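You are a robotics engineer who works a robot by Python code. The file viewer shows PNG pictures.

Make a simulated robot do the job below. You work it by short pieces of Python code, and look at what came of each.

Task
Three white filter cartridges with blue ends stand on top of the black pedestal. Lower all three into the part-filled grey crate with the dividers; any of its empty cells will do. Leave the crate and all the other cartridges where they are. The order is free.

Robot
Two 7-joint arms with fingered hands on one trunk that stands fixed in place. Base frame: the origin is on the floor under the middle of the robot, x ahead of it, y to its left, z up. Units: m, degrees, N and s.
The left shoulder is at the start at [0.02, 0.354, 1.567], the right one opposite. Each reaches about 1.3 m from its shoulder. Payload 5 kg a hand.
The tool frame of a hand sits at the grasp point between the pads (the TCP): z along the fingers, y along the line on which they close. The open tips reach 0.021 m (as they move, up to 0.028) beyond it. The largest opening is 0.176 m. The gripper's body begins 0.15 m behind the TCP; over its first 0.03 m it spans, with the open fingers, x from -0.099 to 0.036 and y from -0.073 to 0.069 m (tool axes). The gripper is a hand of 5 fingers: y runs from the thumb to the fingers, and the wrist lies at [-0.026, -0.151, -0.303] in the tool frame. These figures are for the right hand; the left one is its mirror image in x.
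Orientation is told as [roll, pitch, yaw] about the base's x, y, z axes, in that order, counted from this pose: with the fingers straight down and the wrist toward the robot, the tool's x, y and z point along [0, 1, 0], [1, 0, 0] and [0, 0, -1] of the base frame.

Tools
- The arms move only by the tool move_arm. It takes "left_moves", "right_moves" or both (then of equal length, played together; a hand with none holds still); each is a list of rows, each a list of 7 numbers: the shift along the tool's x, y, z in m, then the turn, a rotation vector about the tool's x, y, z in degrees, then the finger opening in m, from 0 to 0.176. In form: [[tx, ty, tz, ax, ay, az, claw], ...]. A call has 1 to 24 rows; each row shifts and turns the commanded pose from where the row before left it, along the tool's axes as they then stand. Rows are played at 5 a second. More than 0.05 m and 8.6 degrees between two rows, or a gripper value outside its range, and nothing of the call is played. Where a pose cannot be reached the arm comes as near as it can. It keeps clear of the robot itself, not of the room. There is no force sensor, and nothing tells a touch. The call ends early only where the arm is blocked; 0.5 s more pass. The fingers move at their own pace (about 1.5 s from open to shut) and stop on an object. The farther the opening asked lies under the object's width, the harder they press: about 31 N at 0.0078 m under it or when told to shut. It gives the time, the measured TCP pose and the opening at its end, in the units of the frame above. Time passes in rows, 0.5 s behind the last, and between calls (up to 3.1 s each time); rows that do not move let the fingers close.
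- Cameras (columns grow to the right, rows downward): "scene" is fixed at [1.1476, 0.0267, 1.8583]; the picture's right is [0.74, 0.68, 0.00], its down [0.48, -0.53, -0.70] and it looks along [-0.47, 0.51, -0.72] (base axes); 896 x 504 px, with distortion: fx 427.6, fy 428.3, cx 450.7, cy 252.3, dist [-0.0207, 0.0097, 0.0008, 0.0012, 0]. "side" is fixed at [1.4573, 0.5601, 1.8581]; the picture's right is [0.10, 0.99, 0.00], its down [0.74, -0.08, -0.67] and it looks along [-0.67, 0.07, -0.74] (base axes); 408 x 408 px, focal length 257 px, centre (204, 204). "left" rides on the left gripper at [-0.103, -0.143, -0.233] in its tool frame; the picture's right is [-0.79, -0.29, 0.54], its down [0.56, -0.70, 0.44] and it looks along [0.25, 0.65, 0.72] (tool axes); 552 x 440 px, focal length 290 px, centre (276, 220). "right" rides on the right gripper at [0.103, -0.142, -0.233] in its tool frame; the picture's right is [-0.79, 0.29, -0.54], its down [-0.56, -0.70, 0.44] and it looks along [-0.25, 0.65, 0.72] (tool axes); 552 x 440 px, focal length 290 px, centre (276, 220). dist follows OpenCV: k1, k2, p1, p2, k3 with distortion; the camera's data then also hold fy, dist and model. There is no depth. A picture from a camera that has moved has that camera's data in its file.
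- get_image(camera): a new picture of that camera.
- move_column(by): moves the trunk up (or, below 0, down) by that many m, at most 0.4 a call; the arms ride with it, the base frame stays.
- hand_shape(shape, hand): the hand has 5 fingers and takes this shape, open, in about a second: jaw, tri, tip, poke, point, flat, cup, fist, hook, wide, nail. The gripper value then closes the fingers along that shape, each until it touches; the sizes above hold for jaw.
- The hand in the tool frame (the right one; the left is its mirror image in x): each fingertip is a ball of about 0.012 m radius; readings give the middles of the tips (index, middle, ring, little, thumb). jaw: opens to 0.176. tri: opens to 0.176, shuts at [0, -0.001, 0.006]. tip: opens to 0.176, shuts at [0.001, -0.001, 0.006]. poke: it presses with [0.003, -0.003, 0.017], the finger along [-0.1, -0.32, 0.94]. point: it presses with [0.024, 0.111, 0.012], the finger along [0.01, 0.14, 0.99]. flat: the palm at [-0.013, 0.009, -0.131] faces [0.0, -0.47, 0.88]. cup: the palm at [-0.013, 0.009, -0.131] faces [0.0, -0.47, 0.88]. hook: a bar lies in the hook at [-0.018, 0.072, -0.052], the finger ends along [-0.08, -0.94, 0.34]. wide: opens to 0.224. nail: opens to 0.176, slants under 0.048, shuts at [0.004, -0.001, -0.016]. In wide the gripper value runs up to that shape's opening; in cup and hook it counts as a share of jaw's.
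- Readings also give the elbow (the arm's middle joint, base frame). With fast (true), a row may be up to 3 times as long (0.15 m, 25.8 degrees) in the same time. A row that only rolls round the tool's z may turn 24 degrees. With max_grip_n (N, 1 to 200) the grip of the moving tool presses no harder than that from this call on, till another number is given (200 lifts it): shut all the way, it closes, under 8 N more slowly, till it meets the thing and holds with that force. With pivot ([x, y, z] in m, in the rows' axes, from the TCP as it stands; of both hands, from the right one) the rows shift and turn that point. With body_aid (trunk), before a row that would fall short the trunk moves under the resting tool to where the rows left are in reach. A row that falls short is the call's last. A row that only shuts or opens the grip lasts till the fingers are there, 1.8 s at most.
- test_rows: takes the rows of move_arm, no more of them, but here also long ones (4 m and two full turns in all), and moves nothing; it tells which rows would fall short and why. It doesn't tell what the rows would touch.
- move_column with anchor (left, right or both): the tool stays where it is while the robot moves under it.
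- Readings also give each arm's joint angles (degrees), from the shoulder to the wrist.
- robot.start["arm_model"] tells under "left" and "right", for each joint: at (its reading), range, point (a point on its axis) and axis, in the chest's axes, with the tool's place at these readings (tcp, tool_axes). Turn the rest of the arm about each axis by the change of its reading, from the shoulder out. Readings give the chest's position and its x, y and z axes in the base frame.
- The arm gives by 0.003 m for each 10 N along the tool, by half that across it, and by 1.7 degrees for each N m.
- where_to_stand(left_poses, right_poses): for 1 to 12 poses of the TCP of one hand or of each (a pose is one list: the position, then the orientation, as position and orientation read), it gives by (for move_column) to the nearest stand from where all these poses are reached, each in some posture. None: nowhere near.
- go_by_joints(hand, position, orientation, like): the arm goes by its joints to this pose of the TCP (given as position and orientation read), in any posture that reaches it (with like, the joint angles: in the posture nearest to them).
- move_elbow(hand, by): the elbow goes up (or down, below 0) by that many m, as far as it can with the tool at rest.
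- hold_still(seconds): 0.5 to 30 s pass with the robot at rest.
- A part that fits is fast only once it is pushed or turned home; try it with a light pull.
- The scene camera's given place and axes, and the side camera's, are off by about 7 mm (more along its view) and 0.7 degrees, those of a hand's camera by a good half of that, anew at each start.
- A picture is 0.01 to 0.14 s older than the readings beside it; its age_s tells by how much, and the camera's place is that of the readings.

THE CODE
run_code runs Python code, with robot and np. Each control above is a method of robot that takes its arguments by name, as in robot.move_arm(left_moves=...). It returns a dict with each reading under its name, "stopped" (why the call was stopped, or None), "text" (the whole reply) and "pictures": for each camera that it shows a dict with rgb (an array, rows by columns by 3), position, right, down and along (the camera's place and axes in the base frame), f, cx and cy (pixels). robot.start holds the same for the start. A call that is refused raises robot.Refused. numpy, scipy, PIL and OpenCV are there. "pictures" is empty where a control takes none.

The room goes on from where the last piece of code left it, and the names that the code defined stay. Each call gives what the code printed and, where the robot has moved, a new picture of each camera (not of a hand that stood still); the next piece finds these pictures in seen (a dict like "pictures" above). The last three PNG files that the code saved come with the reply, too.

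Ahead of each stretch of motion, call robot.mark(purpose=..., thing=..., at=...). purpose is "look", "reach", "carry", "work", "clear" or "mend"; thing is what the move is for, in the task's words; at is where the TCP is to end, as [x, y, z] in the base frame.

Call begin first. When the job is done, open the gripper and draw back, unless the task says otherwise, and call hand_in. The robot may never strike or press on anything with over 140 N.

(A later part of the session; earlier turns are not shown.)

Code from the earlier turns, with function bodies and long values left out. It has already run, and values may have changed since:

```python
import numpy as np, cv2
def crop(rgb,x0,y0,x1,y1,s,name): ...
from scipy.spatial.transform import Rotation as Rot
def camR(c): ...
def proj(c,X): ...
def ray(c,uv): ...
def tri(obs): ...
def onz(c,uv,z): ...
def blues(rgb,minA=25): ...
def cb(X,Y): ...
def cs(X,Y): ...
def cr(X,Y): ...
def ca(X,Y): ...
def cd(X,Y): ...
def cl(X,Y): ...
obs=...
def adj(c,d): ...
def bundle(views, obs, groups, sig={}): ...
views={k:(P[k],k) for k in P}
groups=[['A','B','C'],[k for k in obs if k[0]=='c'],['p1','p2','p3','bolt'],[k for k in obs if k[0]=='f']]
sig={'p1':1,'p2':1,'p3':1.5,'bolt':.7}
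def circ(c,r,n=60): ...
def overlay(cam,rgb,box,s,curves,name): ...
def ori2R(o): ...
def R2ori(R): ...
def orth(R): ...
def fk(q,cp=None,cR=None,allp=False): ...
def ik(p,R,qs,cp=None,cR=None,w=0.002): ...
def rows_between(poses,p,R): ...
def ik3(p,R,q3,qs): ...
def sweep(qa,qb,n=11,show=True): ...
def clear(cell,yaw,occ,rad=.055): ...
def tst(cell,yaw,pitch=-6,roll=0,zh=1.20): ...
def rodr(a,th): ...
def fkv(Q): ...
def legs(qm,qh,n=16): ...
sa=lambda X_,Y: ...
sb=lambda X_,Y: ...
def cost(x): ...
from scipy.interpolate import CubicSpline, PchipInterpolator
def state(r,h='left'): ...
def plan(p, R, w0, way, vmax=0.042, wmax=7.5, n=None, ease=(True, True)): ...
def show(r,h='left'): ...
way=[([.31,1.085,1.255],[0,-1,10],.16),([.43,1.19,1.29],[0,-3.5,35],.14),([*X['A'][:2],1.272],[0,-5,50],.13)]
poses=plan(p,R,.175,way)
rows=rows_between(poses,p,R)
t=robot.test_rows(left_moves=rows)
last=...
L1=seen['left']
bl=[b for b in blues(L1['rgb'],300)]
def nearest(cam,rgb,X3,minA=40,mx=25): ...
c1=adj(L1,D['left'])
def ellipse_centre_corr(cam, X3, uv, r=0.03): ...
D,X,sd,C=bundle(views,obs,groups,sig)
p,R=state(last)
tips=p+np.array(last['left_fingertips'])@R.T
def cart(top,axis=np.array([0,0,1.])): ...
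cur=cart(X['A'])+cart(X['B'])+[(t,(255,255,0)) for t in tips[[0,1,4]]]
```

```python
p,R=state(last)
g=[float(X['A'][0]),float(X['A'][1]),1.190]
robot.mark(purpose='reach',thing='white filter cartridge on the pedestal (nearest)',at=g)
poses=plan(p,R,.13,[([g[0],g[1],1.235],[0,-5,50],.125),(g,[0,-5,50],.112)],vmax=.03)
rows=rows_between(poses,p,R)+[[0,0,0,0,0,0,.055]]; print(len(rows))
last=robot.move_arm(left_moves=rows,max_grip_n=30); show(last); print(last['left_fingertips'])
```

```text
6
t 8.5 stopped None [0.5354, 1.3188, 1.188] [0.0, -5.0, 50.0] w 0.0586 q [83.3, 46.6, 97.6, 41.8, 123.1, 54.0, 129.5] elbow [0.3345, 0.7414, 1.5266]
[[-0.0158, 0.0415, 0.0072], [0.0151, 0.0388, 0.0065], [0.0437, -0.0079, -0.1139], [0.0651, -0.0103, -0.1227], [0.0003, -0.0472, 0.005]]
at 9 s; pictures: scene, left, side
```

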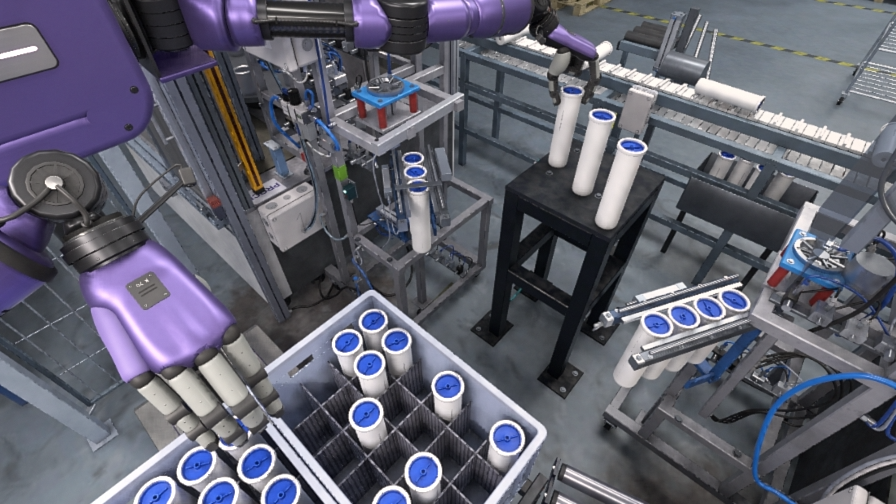

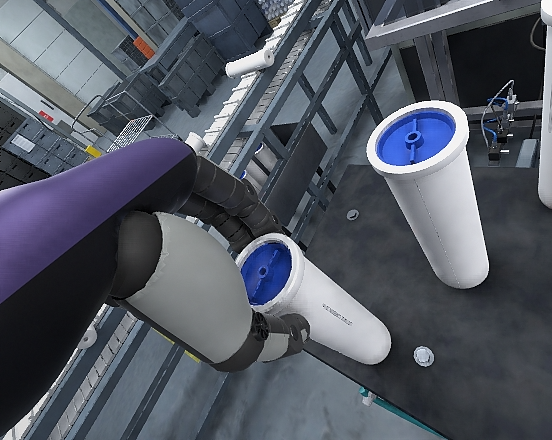

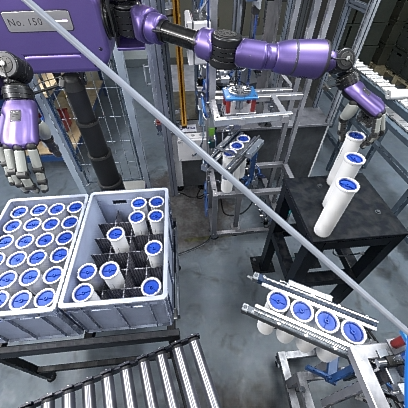

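```python
L2=seen['left'];c2=adj(L2,D['left']);p,R=state(last); tips=p+np.array(last['left_fingertips'])@R.T
cur=cart(X['A'])+cart(X['B'])+[(t,(255,255,0)) for t in tips[[0,1,4]]]
overlay(c2,L2['rgb'],(200,180,440,400),5,cur,'a.png')
overlay(C['scene'],seen['scene']['rgb'],(520,20,680,180),6,cur,'b.png')
grasp_p,grasp_R=p.copy(),R.copy()
cell=np.array([.8135,.2095])
way=[([p[0],p[1]-.004,1.235],[0,-5,50],.04),([.565,1.20,1.265],[0,-5,38],.04),([.70,.88,1.265],[0,-5,-12],.04),([.795,.50,1.255],[0,-5,-62],.04),([*cell,1.215],[0,-5,-85],.04)]
poses=plan(p,R,.04,way,vmax=.048,wmax=8.2); print(len(poses))
rows=rows_between(poses,p,R)
sub=poses[1::2]+[poses[-1]]+[(np.r_[cell,z],poses[-1][1],.04) for z in (1.1,1.0,.86)]
print(robot.test_rows(left_moves=rows_between(sub,p,R))['text'])
for a,b,c in poses: print(a.round(3),R2ori(b).round(0), 'toB',np.linalg.norm(a[:2]-X['B'][:2]).round(3))
```

```text
28
every row is in reach
left fingertips at the last pose, as now bent (base frame): [[0.8, 0.167, 0.854], [0.831, 0.172, 0.854], [0.855, 0.231, 0.971], [0.875, 0.236, 0.979], [0.808, 0.256, 0.849]]
[0.535 1.318 1.206] [ 0. -5. 50.] toB 0.177
[0.536 1.311 1.24 ] [-0. -5. 50.] toB 0.173
[0.546 1.269 1.257] [ 0. -5. 46.] toB 0.148
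[0.558 1.224 1.264] [ 0. -5. 41.] toB 0.132
[0.572 1.18  1.265] [-0. -5. 35.] toB 0.13
[0.588 1.136 1.265] [ 0. -5. 29.] toB 0.14
[0.607 1.093 1.265] [ 0. -5. 23.] toB 0.162
[0.627 1.051 1.265] [ 0. -5. 16.] toB 0.192
[0.647 1.009 1.265] [ 0. -5.  9.] toB 0.228
[0.666 0.967 1.265] [-0. -5.  2.] toB 0.267
[0.685 0.924 1.265] [ 0. -5. -5.] toB 0.309
[0.7   0.88  1.265] [  0.  -5. -12.] toB 0.353
[0.714 0.835 1.265] [  0.  -5. -18.] toB 0.398
[0.728 0.791 1.264] [ -0.  -5. -25.] toB 0.444
[0.742 0.746 1.264] [  0.  -5. -31.] toB 0.489
[0.755 0.701 1.262] [  0.  -5. -38.] toB 0.535
[0.767 0.656 1.261] [  0.  -5. -44.] toB 0.582
[0.777 0.61  1.26 ] [  0.  -5. -50.] toB 0.628
[0.786 0.565 1.258] [  0.  -5. -55.] toB 0.675
[0.793 0.518 1.256] [  0.  -5. -60.] toB 0.721
[0.798 0.472 1.253] [  0.  -5. -65.] toB 0.768
[0.802 0.426 1.249] [  0.  -5. -69.] toB 0.815
[0.806 0.38  1.244] [  0.  -5. -73.] toB 0.861
[0.809 0.334 1.237] [  0.  -5. -77.] toB 0.907
[0.812 0.288 1.229] [ -0.  -5. -80.] toB 0.953
[0.813 0.246 1.222] [  0.  -5. -83.] toB 0.994
[0.813 0.22  1.217] [  0.  -5. -84.] toB 1.02
[0.814 0.21  1.215] [  0.  -5. -85.] toB 1.03
at 9 s; pictures: scene, side, a.png, b.png
```

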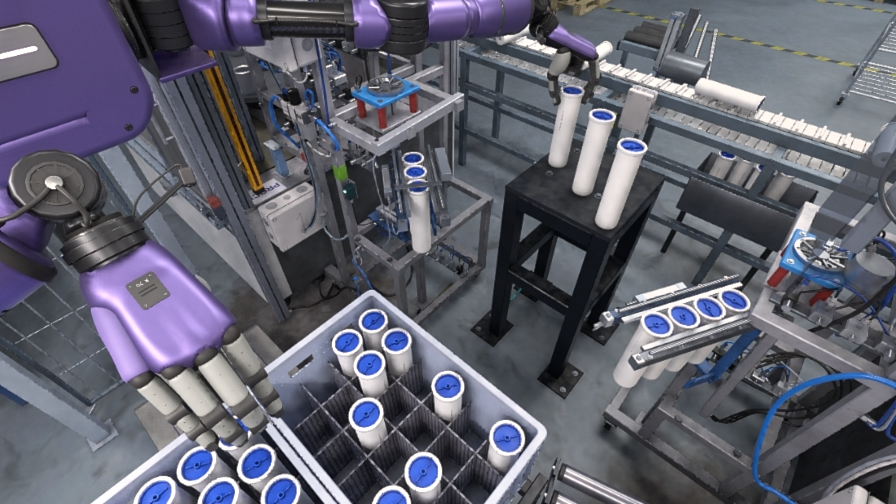

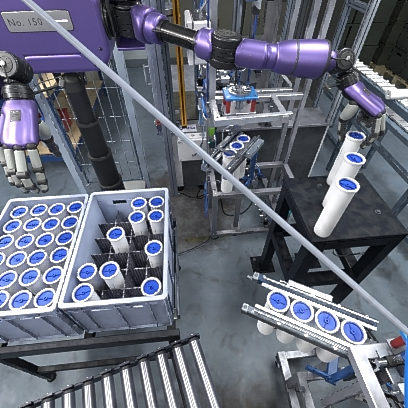

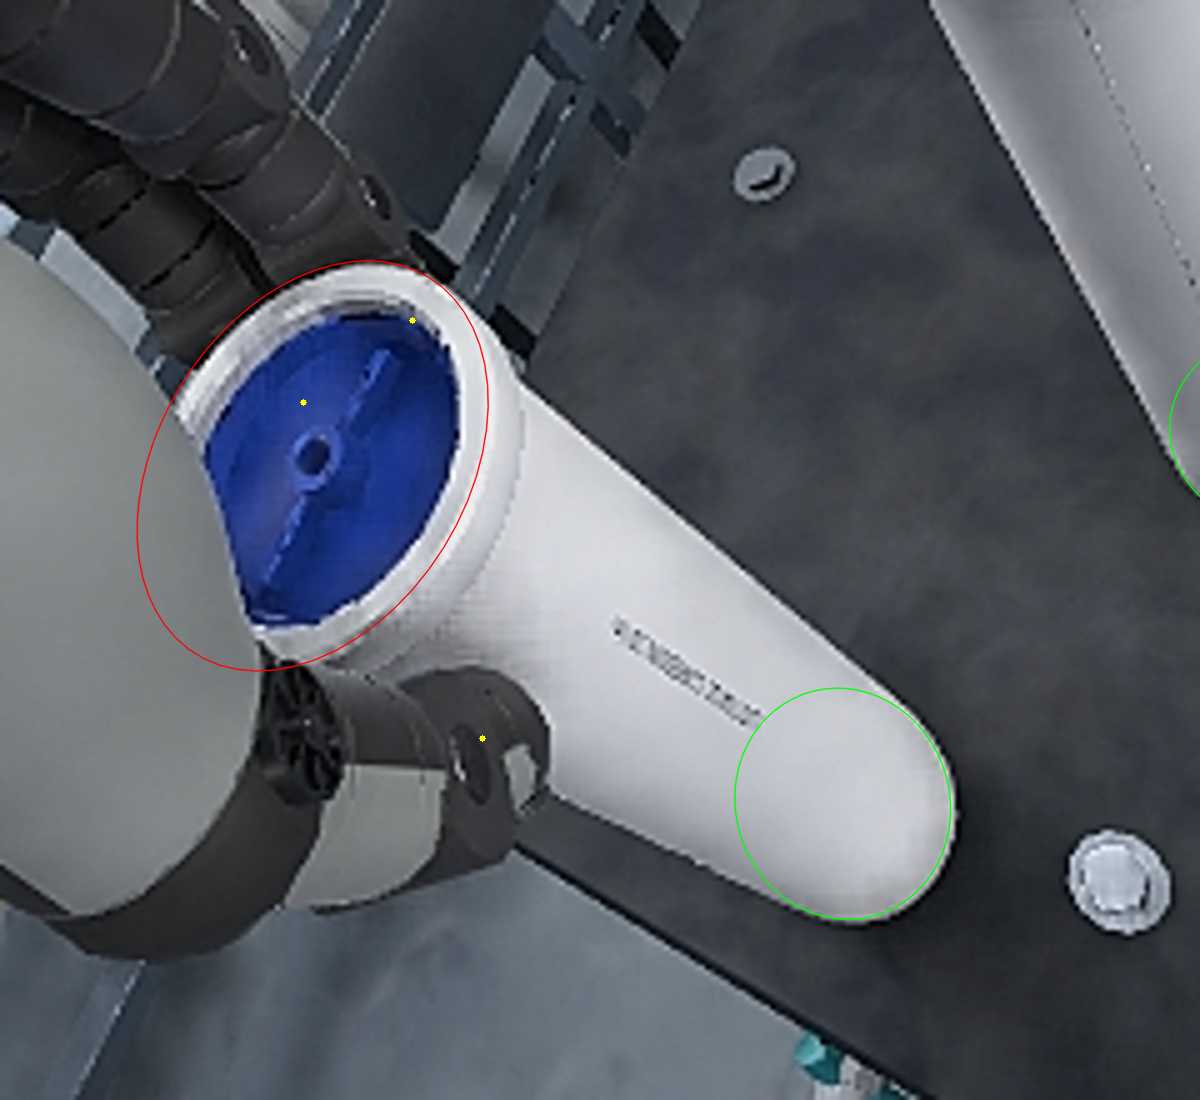

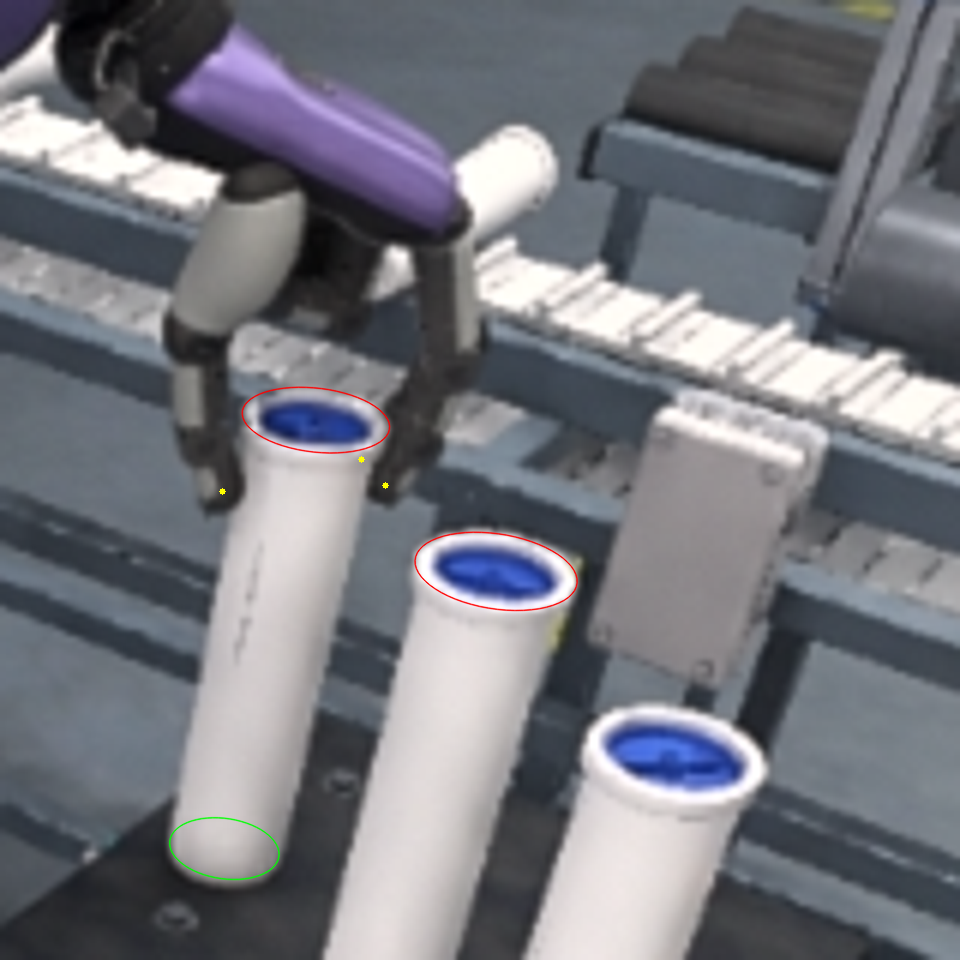

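```python
p,R=state(last)
robot.mark(purpose='carry',thing='white filter cartridge into the part-filled grey crate',at=[float(cell[0]),float(cell[1]),.862])
way=[([p[0],p[1]-.002,1.228],[0,-5,50],.04),([.541,1.275,1.258],[0,-5,46],.04),([.565,1.18,1.265],[0,-5,35],.04)]
poses=plan(p,R,.04,way,vmax=.036); rows=rows_between(poses,p,R); print(len(rows))
last=robot.move_arm(left_moves=rows); show(last); print(last['left_fingertips'])
```

```text
8
t 10.6 stopped None [0.5651, 1.1798, 1.2641] [0.3, -5.1, 35.2] w 0.0568 q [91.4, 30.4, 92.5, 70.4, 128.4, 71.8, 107.0] elbow [0.432, 0.6373, 1.5789]
[[-0.0159, 0.0409, 0.0068], [0.0148, 0.0375, 0.0069], [0.0437, -0.0079, -0.1139], [0.0651, -0.0103, -0.1227], [0.0003, -0.0472, 0.005]]
at 11 s; pictures: scene, left, side
```

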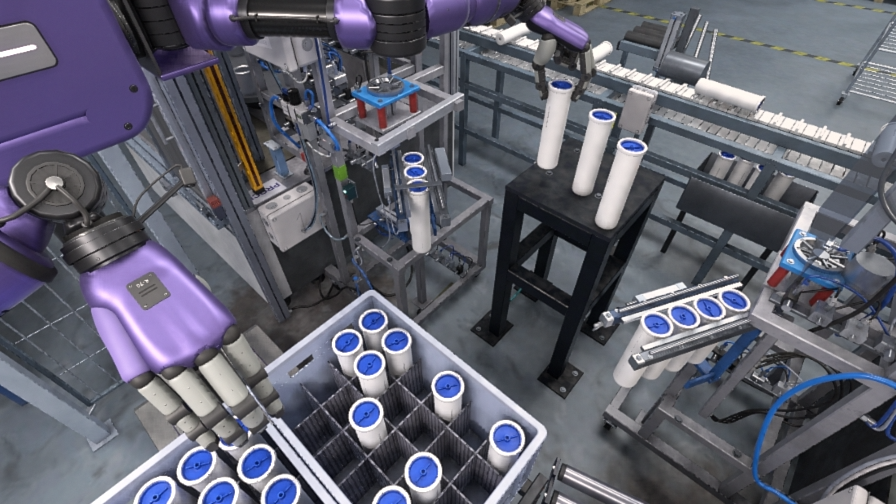

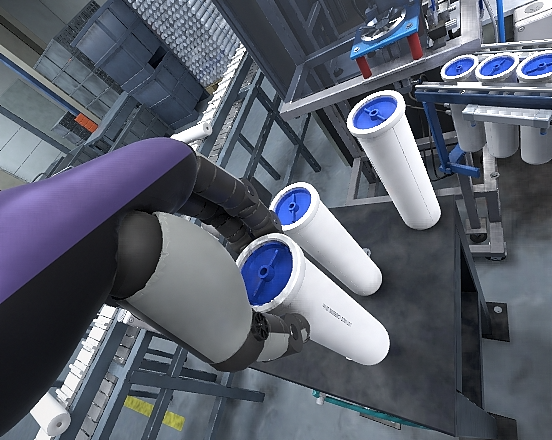

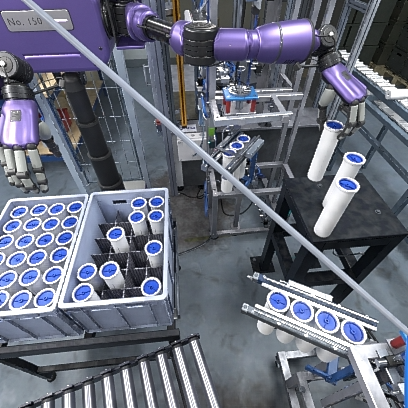

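```python
L3=seen['left']; views['L3']=(L3,'left'); c3=adj(L3,D['left'])
for k in ['C']:
    uv=ellipse_centre_corr(c3,X[k],nearest(c3,L3['rgb'],X[k],200)); print(k,uv,proj(c3,X[k])); obs[k]['L3']=uv
for k in ['r4','r3']:
    uv=nearest(c3,L3['rgb'],X[k],100,12); print(k,uv,proj(c3,X[k]))
    if uv: obs[k]['L3']=ellipse_centre_corr(c3,X[k],uv)
p,R=state(last); pr,Rr=state(last,'right')
way=[([.69,.88,1.265],[0,-5,-10],.04),([.79,.50,1.255],[0,-5,-62],.04),([*cell,1.21],[0,-5,-85],.04)]
poses=plan(p,R,.04,way,vmax=.047,wmax=8.2); n=len(poses); print(n)
pr_=plan(pr,Rr,.175,[([.70,-.22,1.25],[0,0,20],.175)],n=14); pr_+= [pr_[-1]]*(n-14)
rows=rows_between(poses,p,R); rr=rows_between(pr_,pr,Rr)
t=robot.test_rows(left_moves=rows,right_moves=rr)['text']; print(t)
if 'every row' in t:
    last=robot.move_arm(left_moves=rows,right_moves=rr); show(last); show(last,'right')
```

```text
C (np.float64(374.00084906313344), np.float64(112.49053119959366)) [[374.07477679 112.62547422]]
r4 (np.float64(459.4660056657224), np.float64(67.02974504249292)) [[458.7704518   67.18482465]]
r3 (np.float64(496.80379746835445), np.float64(66.0126582278481)) [[496.23800541  66.25185314]]
24
every row is in reach
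left fingertips at the last pose, as now bent (base frame): [[0.796, 0.167, 1.211], [0.827, 0.172, 1.211], [0.851, 0.231, 1.327], [0.872, 0.235, 1.336], [0.805, 0.255, 1.205]]
right fingertips at the last pose, as now bent (base frame): [[0.788, -0.176, 1.245], [0.798, -0.204, 1.244], [0.809, -0.231, 1.251], [0.815, -0.257, 1.283], [0.603, -0.255, 1.247]]
t 16.7 stopped None [0.8075, 0.209, 1.2155] [-0.1, -5.3, -85.0] w 0.0557 q [117.8, -20.2, 147.3, 80.7, 86.3, 80.1, 46.3] elbow [0.4573, 0.1995, 1.7585]
t 16.7 stopped None [0.6977, -0.2233, 1.2506] [0.0, 0.1, 19.8] w 0.1755 q [74.4, 50.0, -72.1, 122.8, 55.2, -76.2, 51.7] elbow [0.3556, -0.7154, 1.4838]
at 17 s; pictures: scene, right, left, side
```

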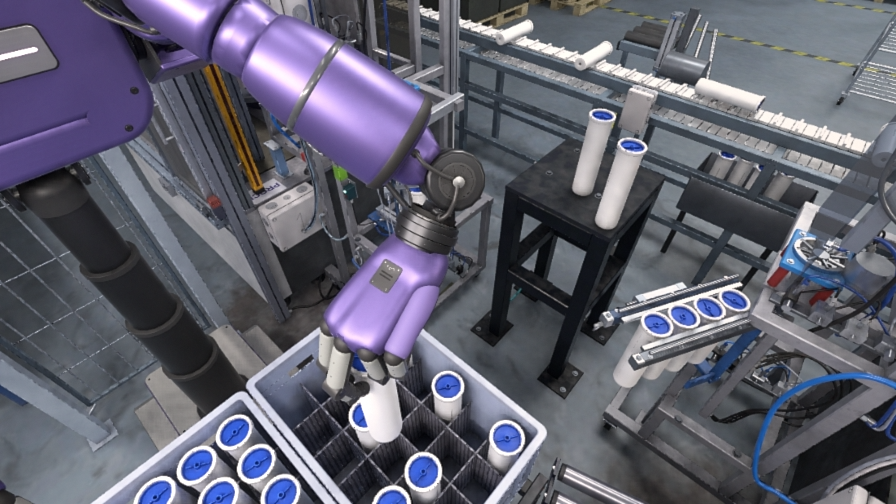

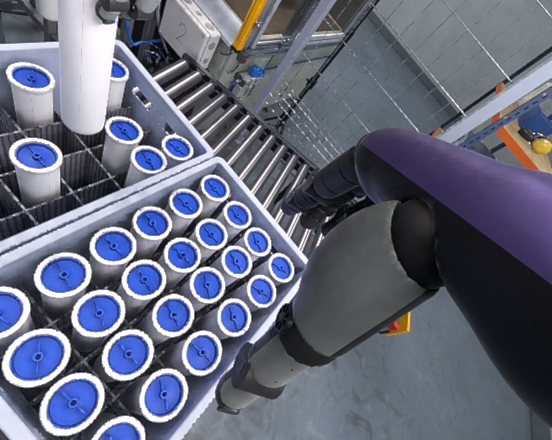

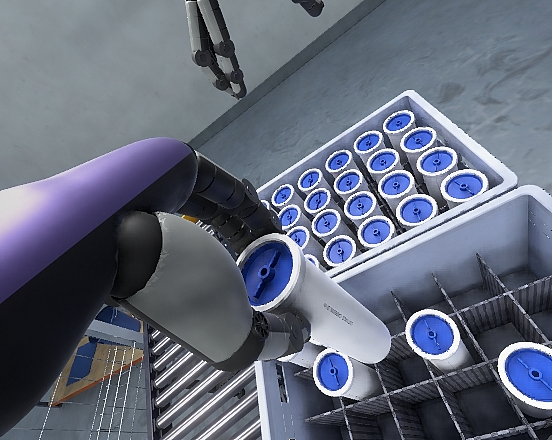

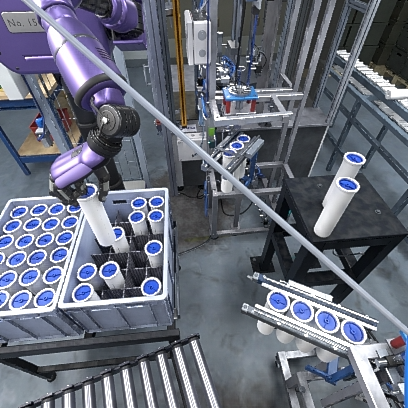

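```python
L4=seen['left'];R4=seen['right']; views['L4']=(L4,'left'); views['R4']=(R4,'right')
for v,m in (('L4','left'),('R4','right')):
    cam=adj(views[v][0],D[m])
    for k in [k for k in obs if k[0] in 'cf']:
        uv=nearest(cam,views[v][0]['rgb'],X[k],60,7)
        if uv is None: continue
        uvp=proj(cam,circ(X[k],.031)); area=cv2.contourArea(uvp.astype(np.float32))
        b=min(blues(views[v][0]['rgb'],60),key=lambda b:np.hypot(b[0]-uv[0],b[1]-uv[1]))
        uv=ellipse_centre_corr(cam,X[k],uv); ok=.8<b[2]/area<1.15 and uvp.min()>0 and uvp[:,0].max()<552 and uvp[:,1].max()<440
        print(v,k,np.round(uv,1),(proj(cam,X[k])[0]-uv).round(1),round(b[2]/area,2),ok)
        if ok: obs[k][v]=uv
for k in obs:
    if 'right' in obs[k] and k[0] in 'cf' and not globals().get('corr_done'): obs[k]['right']=ellipse_centre_corr(C['right'],X[k],obs[k]['right'])
corr_done=True
D,X,sd,C=bundle(views,obs,groups,sig)
for m in D: print(m,D[m].round(4))
for k in X:
    if k[0] in 'cBC': print(k,X[k].round(4),sd[k].round(4),[np.round(proj(C[c],X[k])[0]-uv,1) for c,uv in obs[k].items()])
p,R=state(last)
top_t=grasp_R.T@(X['A']-grasp_p); ax_t=grasp_R.T@np.array([0,0,1.]); print(top_t,ax_t)
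top=p+R@top_t; ax=R@ax_t; print('top',top,'bottom',top-.288*ax)
gx=[.579,.671,.763,.858,.950]; gy=[.164,.254,.345]
def gridcur(z=.79): return [(np.linspace([x,.08,z],[x,.43,z],8),(0,255,255)) for x in gx]+[(np.linspace([.49,y,z],[1.04,y,z],8),(0,255,255)) for y in gy]
cur=cart(top,ax)+gridcur()
overlay(C['L4'],L4['rgb'],(220,200,552,440),4,cur,'a.png')
overlay(C['scene'],seen['scene']['rgb'],(290,330,530,504),5,cur,'b.png')
overlay(C['R4'],R4['rgb'],(0,0,220,240),5,cur,'c.png')
```

```text
L4 c12 [529.  372.3] [8. 2.] 0.79 False
L4 c21 [431.5 334.1] [1.3 0.2] 1.01 True
L4 c41 [332.7 371.4] [0.3 0.3] 1.01 True
L4 f2 [339.8 251.2] [ 0.1 -0.3] 0.95 True
L4 f3 [375.7 231.6] [ 0.5 -0.3] 0.98 True
L4 f4 [416.2 210.3] [ 1.1 -0.2] 1.0 True
R4 c21 [ 37.  155.5] [0.9 1.2] 1.0 True
R4 c33 [31.4 77.4] [1.2 1.6] 0.96 True
R4 c41 [124.7 130.6] [0.6 1.2] 0.98 True
R4 c40 [149.2 160. ] [0.9 1.2] 0.97 True
R4 c50 [177.9 148. ] [0.8 1.1] 0.98 True
R4 c53 [117.9  71.1] [-5.2 -0.5] 0.47 False
R4 f0 [215.3 188.1] [0.5 1.1] 0.98 True
R4 f1 [186.1 203.4] [0.9 1. ] 1.0 True
R4 f2 [152.6 223. ] [0.8 1. ] 1.0 True
R4 f3 [114.1 246. ] [0.9 0.9] 1.0 True
R4 f4 [ 64.  274.8] [0.9 0.8] 1.02 True
left [ 0.0024 -0.0019 -0.0046  0.035   0.0023  0.0639]
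right [-0.0025 -0.0012  0.0002  0.3225  0.3582 -0.0337]
scene [-0.0043 -0.0038  0.0051  0.1315 -0.7689 -0.563 ]
side [-0.0076 -0.0002  0.0024 -0.093   0.4059 -0.058 ]
B [0.6911 1.2287 1.2185] [0.0015 0.0015 0.0034] [array([-0., -0.]), array([ 0.1, -0. ]), array([0., 0.])]
C [0.8342 1.1285 1.2187] [0.0016 0.0015 0.0032] [array([-0.1, -0. ]), array([0.1, 0.1]), array([-0.,  0.]), array([ 0.1, -0. ])]
c03 [0.5384 0.3937 0.8935] [0.0019 0.0013 0.0035] [array([ 0.1, -0. ]), array([-0.2, -0. ])]
c02 [0.5383 0.3034 0.8936] [0.0019 0.0013 0.0035] [array([-0. , -0.1]), array([-0. ,  0.2])]
c13 [0.6315 0.3922 0.8935] [0.0017 0.0012 0.0035] [array([ 0.1, -0. ]), array([-0.2, -0.1])]
c12 [0.6315 0.2992 0.8941] [0.0014 0.0011 0.0035] [array([-0. ,  0.3]), array([-0.1,  0.3]), array([-0.2,  0. ])]
c21 [0.7215 0.2109 0.8934] [0.0012 0.001  0.0033] [array([ 0.1, -0.2]), array([0.2, 0. ]), array([0.1, 0. ]), array([ 0. , -0.1]), array([ 0.1, -0. ])]
c33 [0.8156 0.3874 0.8937] [0.0012 0.001  0.0035] [array([-0.1,  0. ]), array([-0.1, -0.1]), array([-0.3, -0.2]), array([0.2, 0.2])]
c41 [0.9055 0.2098 0.8933] [0.0011 0.001  0.0034] [array([ 0. , -0.2]), array([0. , 0.1]), array([-0. , -0.1]), array([-0.2, -0.1]), array([-0.1,  0.1])]
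c40 [0.9043 0.1194 0.8939] [0.0013 0.0012 0.0034] [array([0.1, 0. ]), array([-0.1, -0. ]), array([0.1, 0.1])]
c50 [0.9925 0.1214 0.8937] [0.0014 0.0012 0.0034] [array([ 0.1, -0. ]), array([-0.1, -0. ]), array([0.1, 0.1])]
c53 [0.9955 0.383  0.8934] [0.0012 0.001  0.0035] [array([-0.1,  0.2]), array([-0.1, -0.1]), array([-0.2, -0.2])]
[-0.00317914  0.0008542  -0.03058281] [-0.          0.08715574 -0.9961947 ]
top [0.80421401 0.21069497 1.24603644] bottom [0.80384659 0.20914915 0.95804082]
at 17 s; pictures: a.png, b.png, c.png
```

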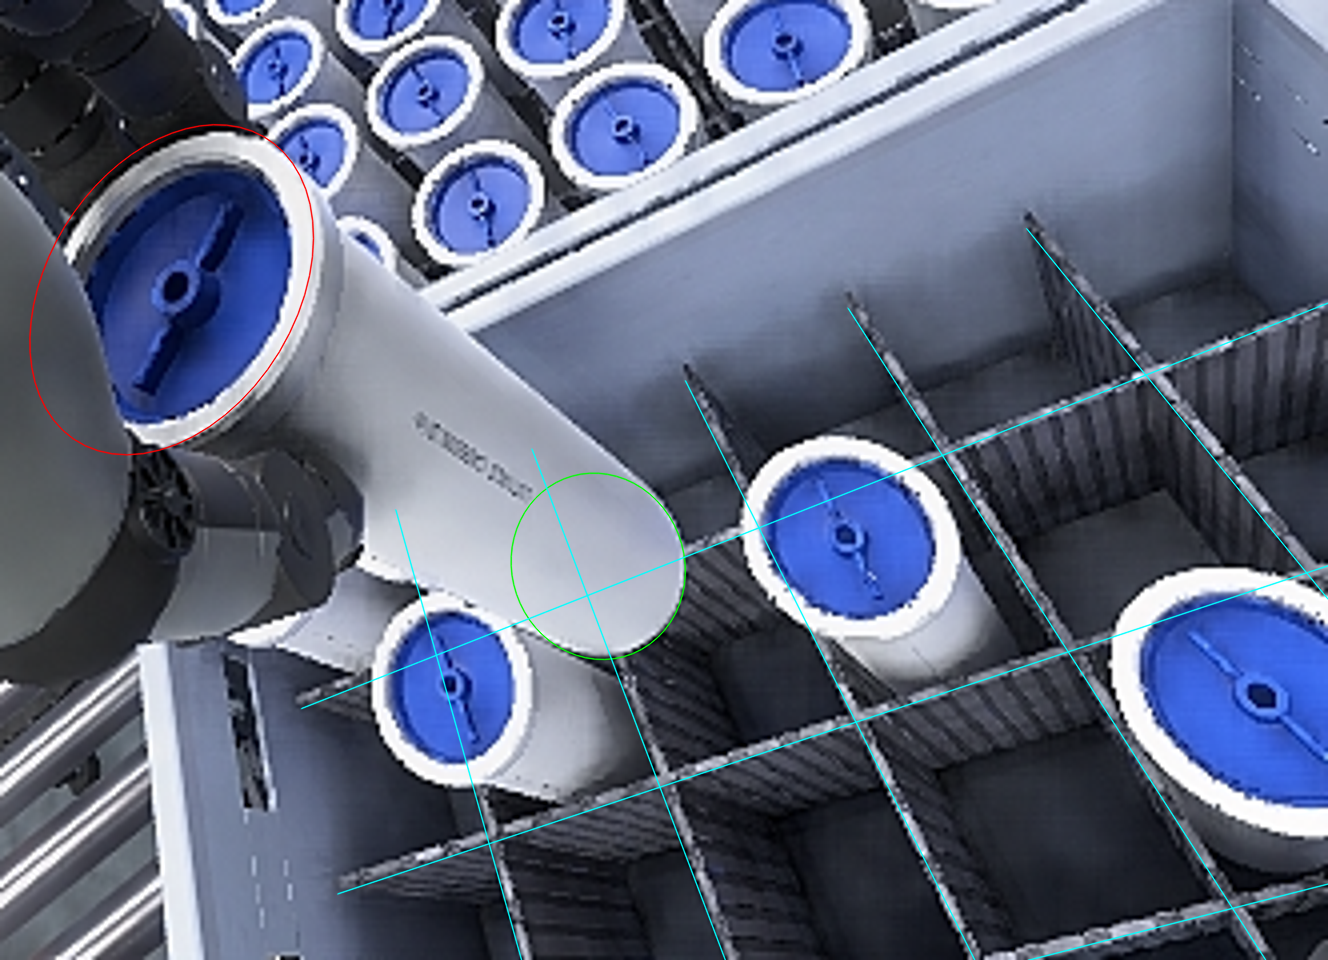

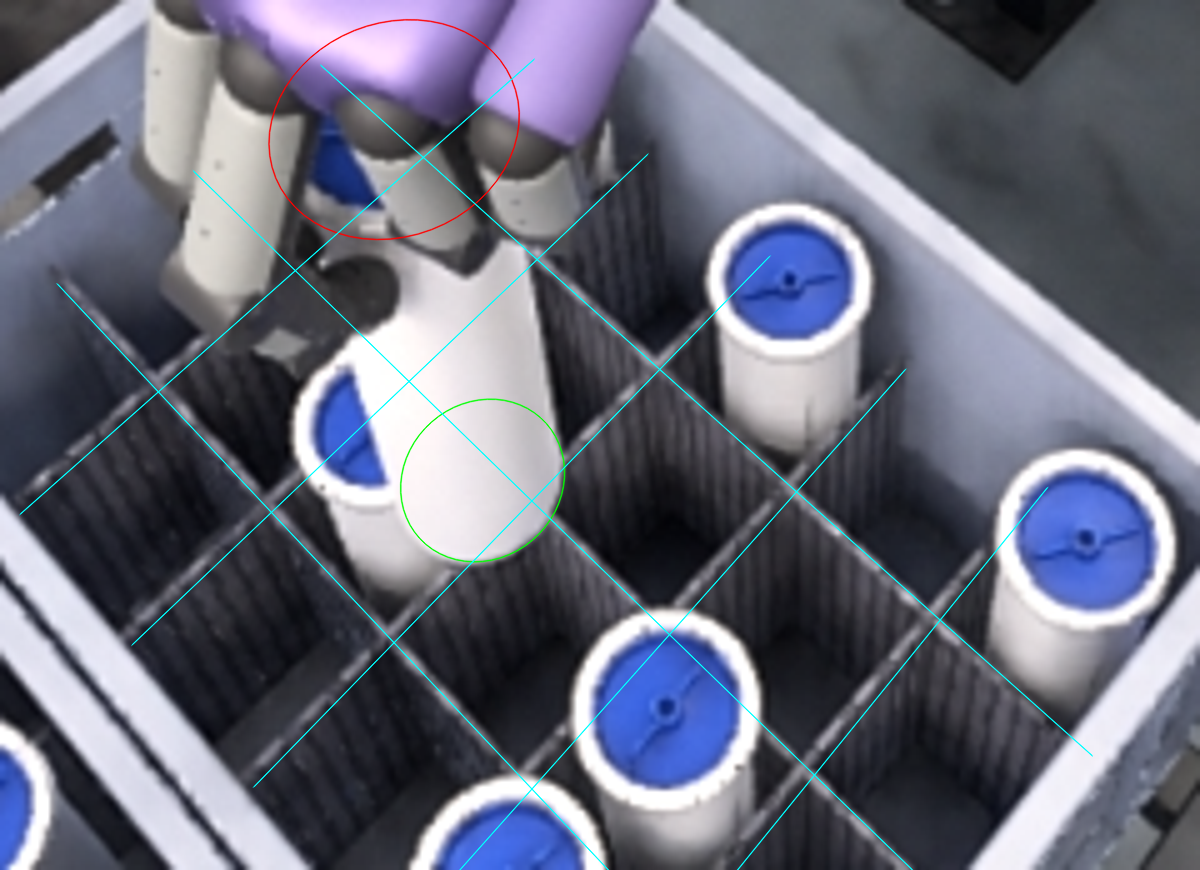

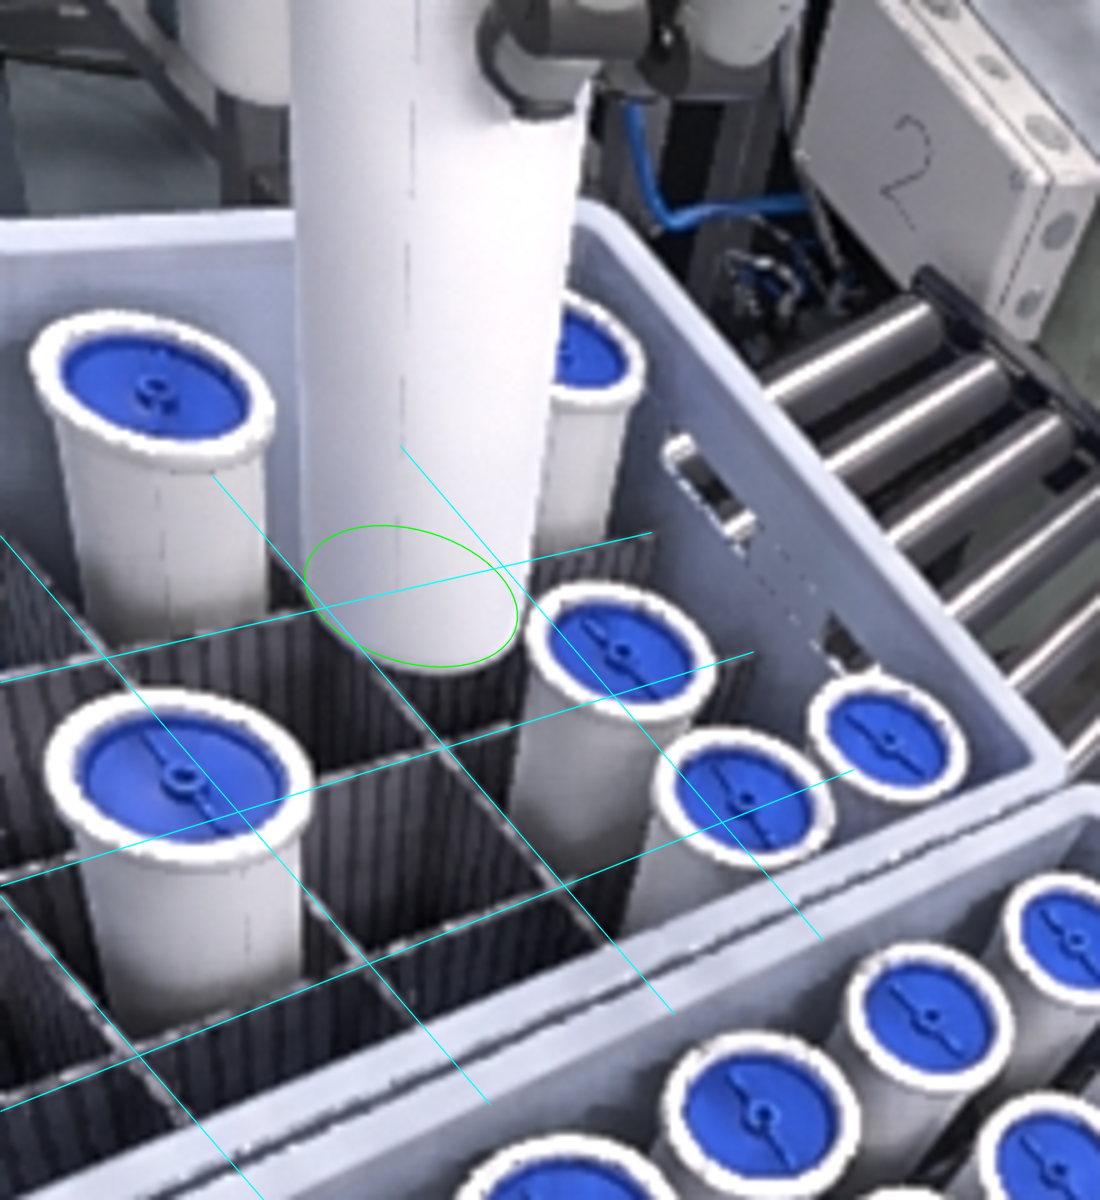

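```python
import re,ast
def cmd_pose(r,w,h='left'):
    def tips(row):
        t=robot.test_rows(**{h+'_moves':[row]})['text']; return np.array(ast.literal_eval(t.split('(base frame): ')[1].split('\n')[0]))
    t0=tips([0,0,0,0,0,0,w]); ex=(tips([1.5,0,0,0,0,0,w])-t0).mean(0); ez=(tips([0,0,1.5,0,0,0,w])-t0).mean(0)
    ex/=np.linalg.norm(ex); ez/=np.linalg.norm(ez); R=orth(np.array([ex,np.cross(ez,ex),ez]).T)
    return (t0-np.array(r[h+'_fingertips'])@R.T).mean(0),R
pc,Rc=cmd_pose(last,.04); print(pc,R2ori(Rc),last['left_position'],last['left_orientation'])
top_t=np.array([-.002,.0005,-.029])
o=[0,-5,-85]; off=ori2R(o)@top_t; tgt=np.array([.812,.2095,.8935])-off; print(tgt)
way=[([tgt[0],tgt[1],1.16],o,.04),([tgt[0],tgt[1],1.0],o,.04),([tgt[0],tgt[1],tgt[2]+.012],o,.04)]
poses=plan(pc,Rc,.04,way,vmax=.03)+[(np.array([tgt[0],tgt[1],tgt[2]+.005]),ori2R(o),.04),(tgt,ori2R(o),.04)]
rows=rows_between(poses,pc,Rc); print(len(rows))
t=robot.test_rows(left_moves=rows)['text']; print(t)
if 'every row' in t and np.linalg.norm(pc-last['left_position'])<.004:
    last=robot.move_arm(left_moves=rows); show(last); print(last['left_fingertips'])
```

```text
[0.80889593 0.20888752 1.21416645] [  0.04027138  -5.22263057 -85.25380757] [0.8075, 0.209, 1.2155] [-0.1, -5.3, -85.0]
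[0.81416926 0.20765261 0.86456678]
16
every row is in reach
left fingertips at the last pose, as now bent (base frame): [[0.802, 0.166, 0.861], [0.832, 0.17, 0.861], [0.856, 0.229, 0.978], [0.877, 0.234, 0.986], [0.809, 0.254, 0.856]]
t 20.7 stopped None [0.8143, 0.2079, 0.864] [-0.1, -4.9, -85.1] w 0.0556 q [85.2, -12.7, 147.7, 55.2, 93.8, 66.8, 41.3] elbow [0.5064, 0.2635, 1.4948]
[[-0.0159, 0.0409, 0.0068], [0.0148, 0.0375, 0.0069], [0.0437, -0.0079, -0.1139], [0.0651, -0.0103, -0.1227], [-0.0011, -0.047, 0.0041]]
at 21 s; pictures: scene, left, side
```

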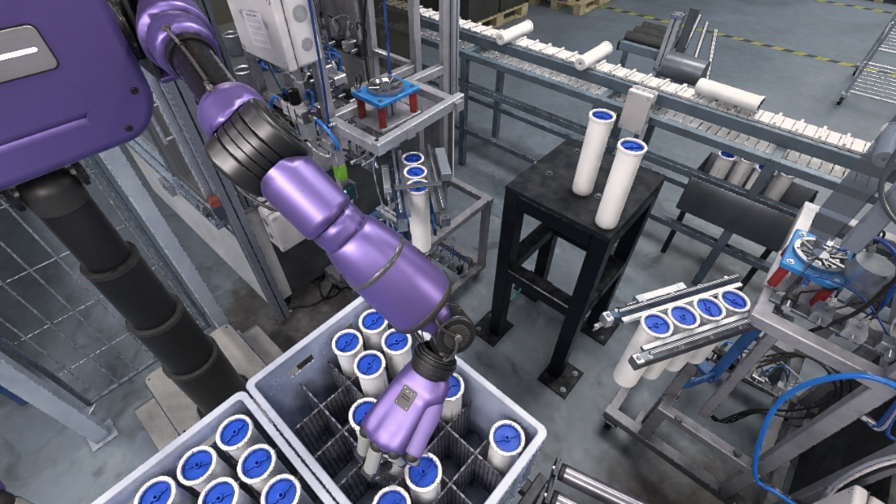

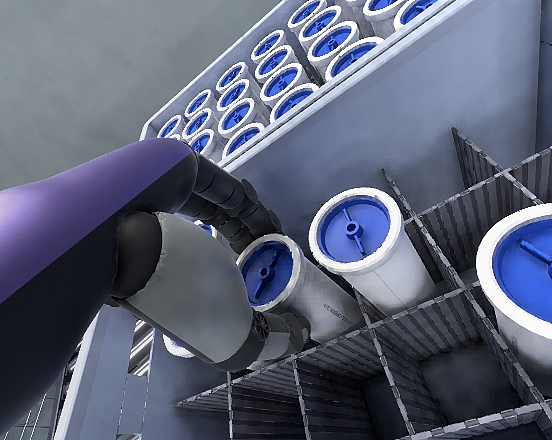

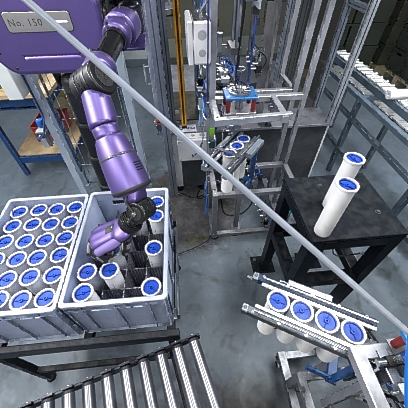

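```python
L5=seen['left']; c5=adj(L5,D['left']); r5=robot.get_image(camera='right')['pictures']['right']; cr5=adj(r5,D['right'])
p,R=state(last); top=p+R@top_t; print(top)
cur=cart(top)[:1]+cart(X['c21'])[:1]+cart(X['c41'])[:1]+gridcur(.794)
overlay(c5,L5['rgb'],(200,150,480,420),4,cur,'a.png')
overlay(cr5,r5['rgb'],(0,40,200,220),6,cur,'b.png')
print(nearest(cr5,r5['rgb'],top),proj(cr5,top))
```

```text
[0.81218868 0.20970547 0.89294016]
(np.float64(79.08080808080808), np.float64(141.0580808080808)) [[ 85.11157527 142.29858186]]
at 21 s; pictures: a.png, b.png
```

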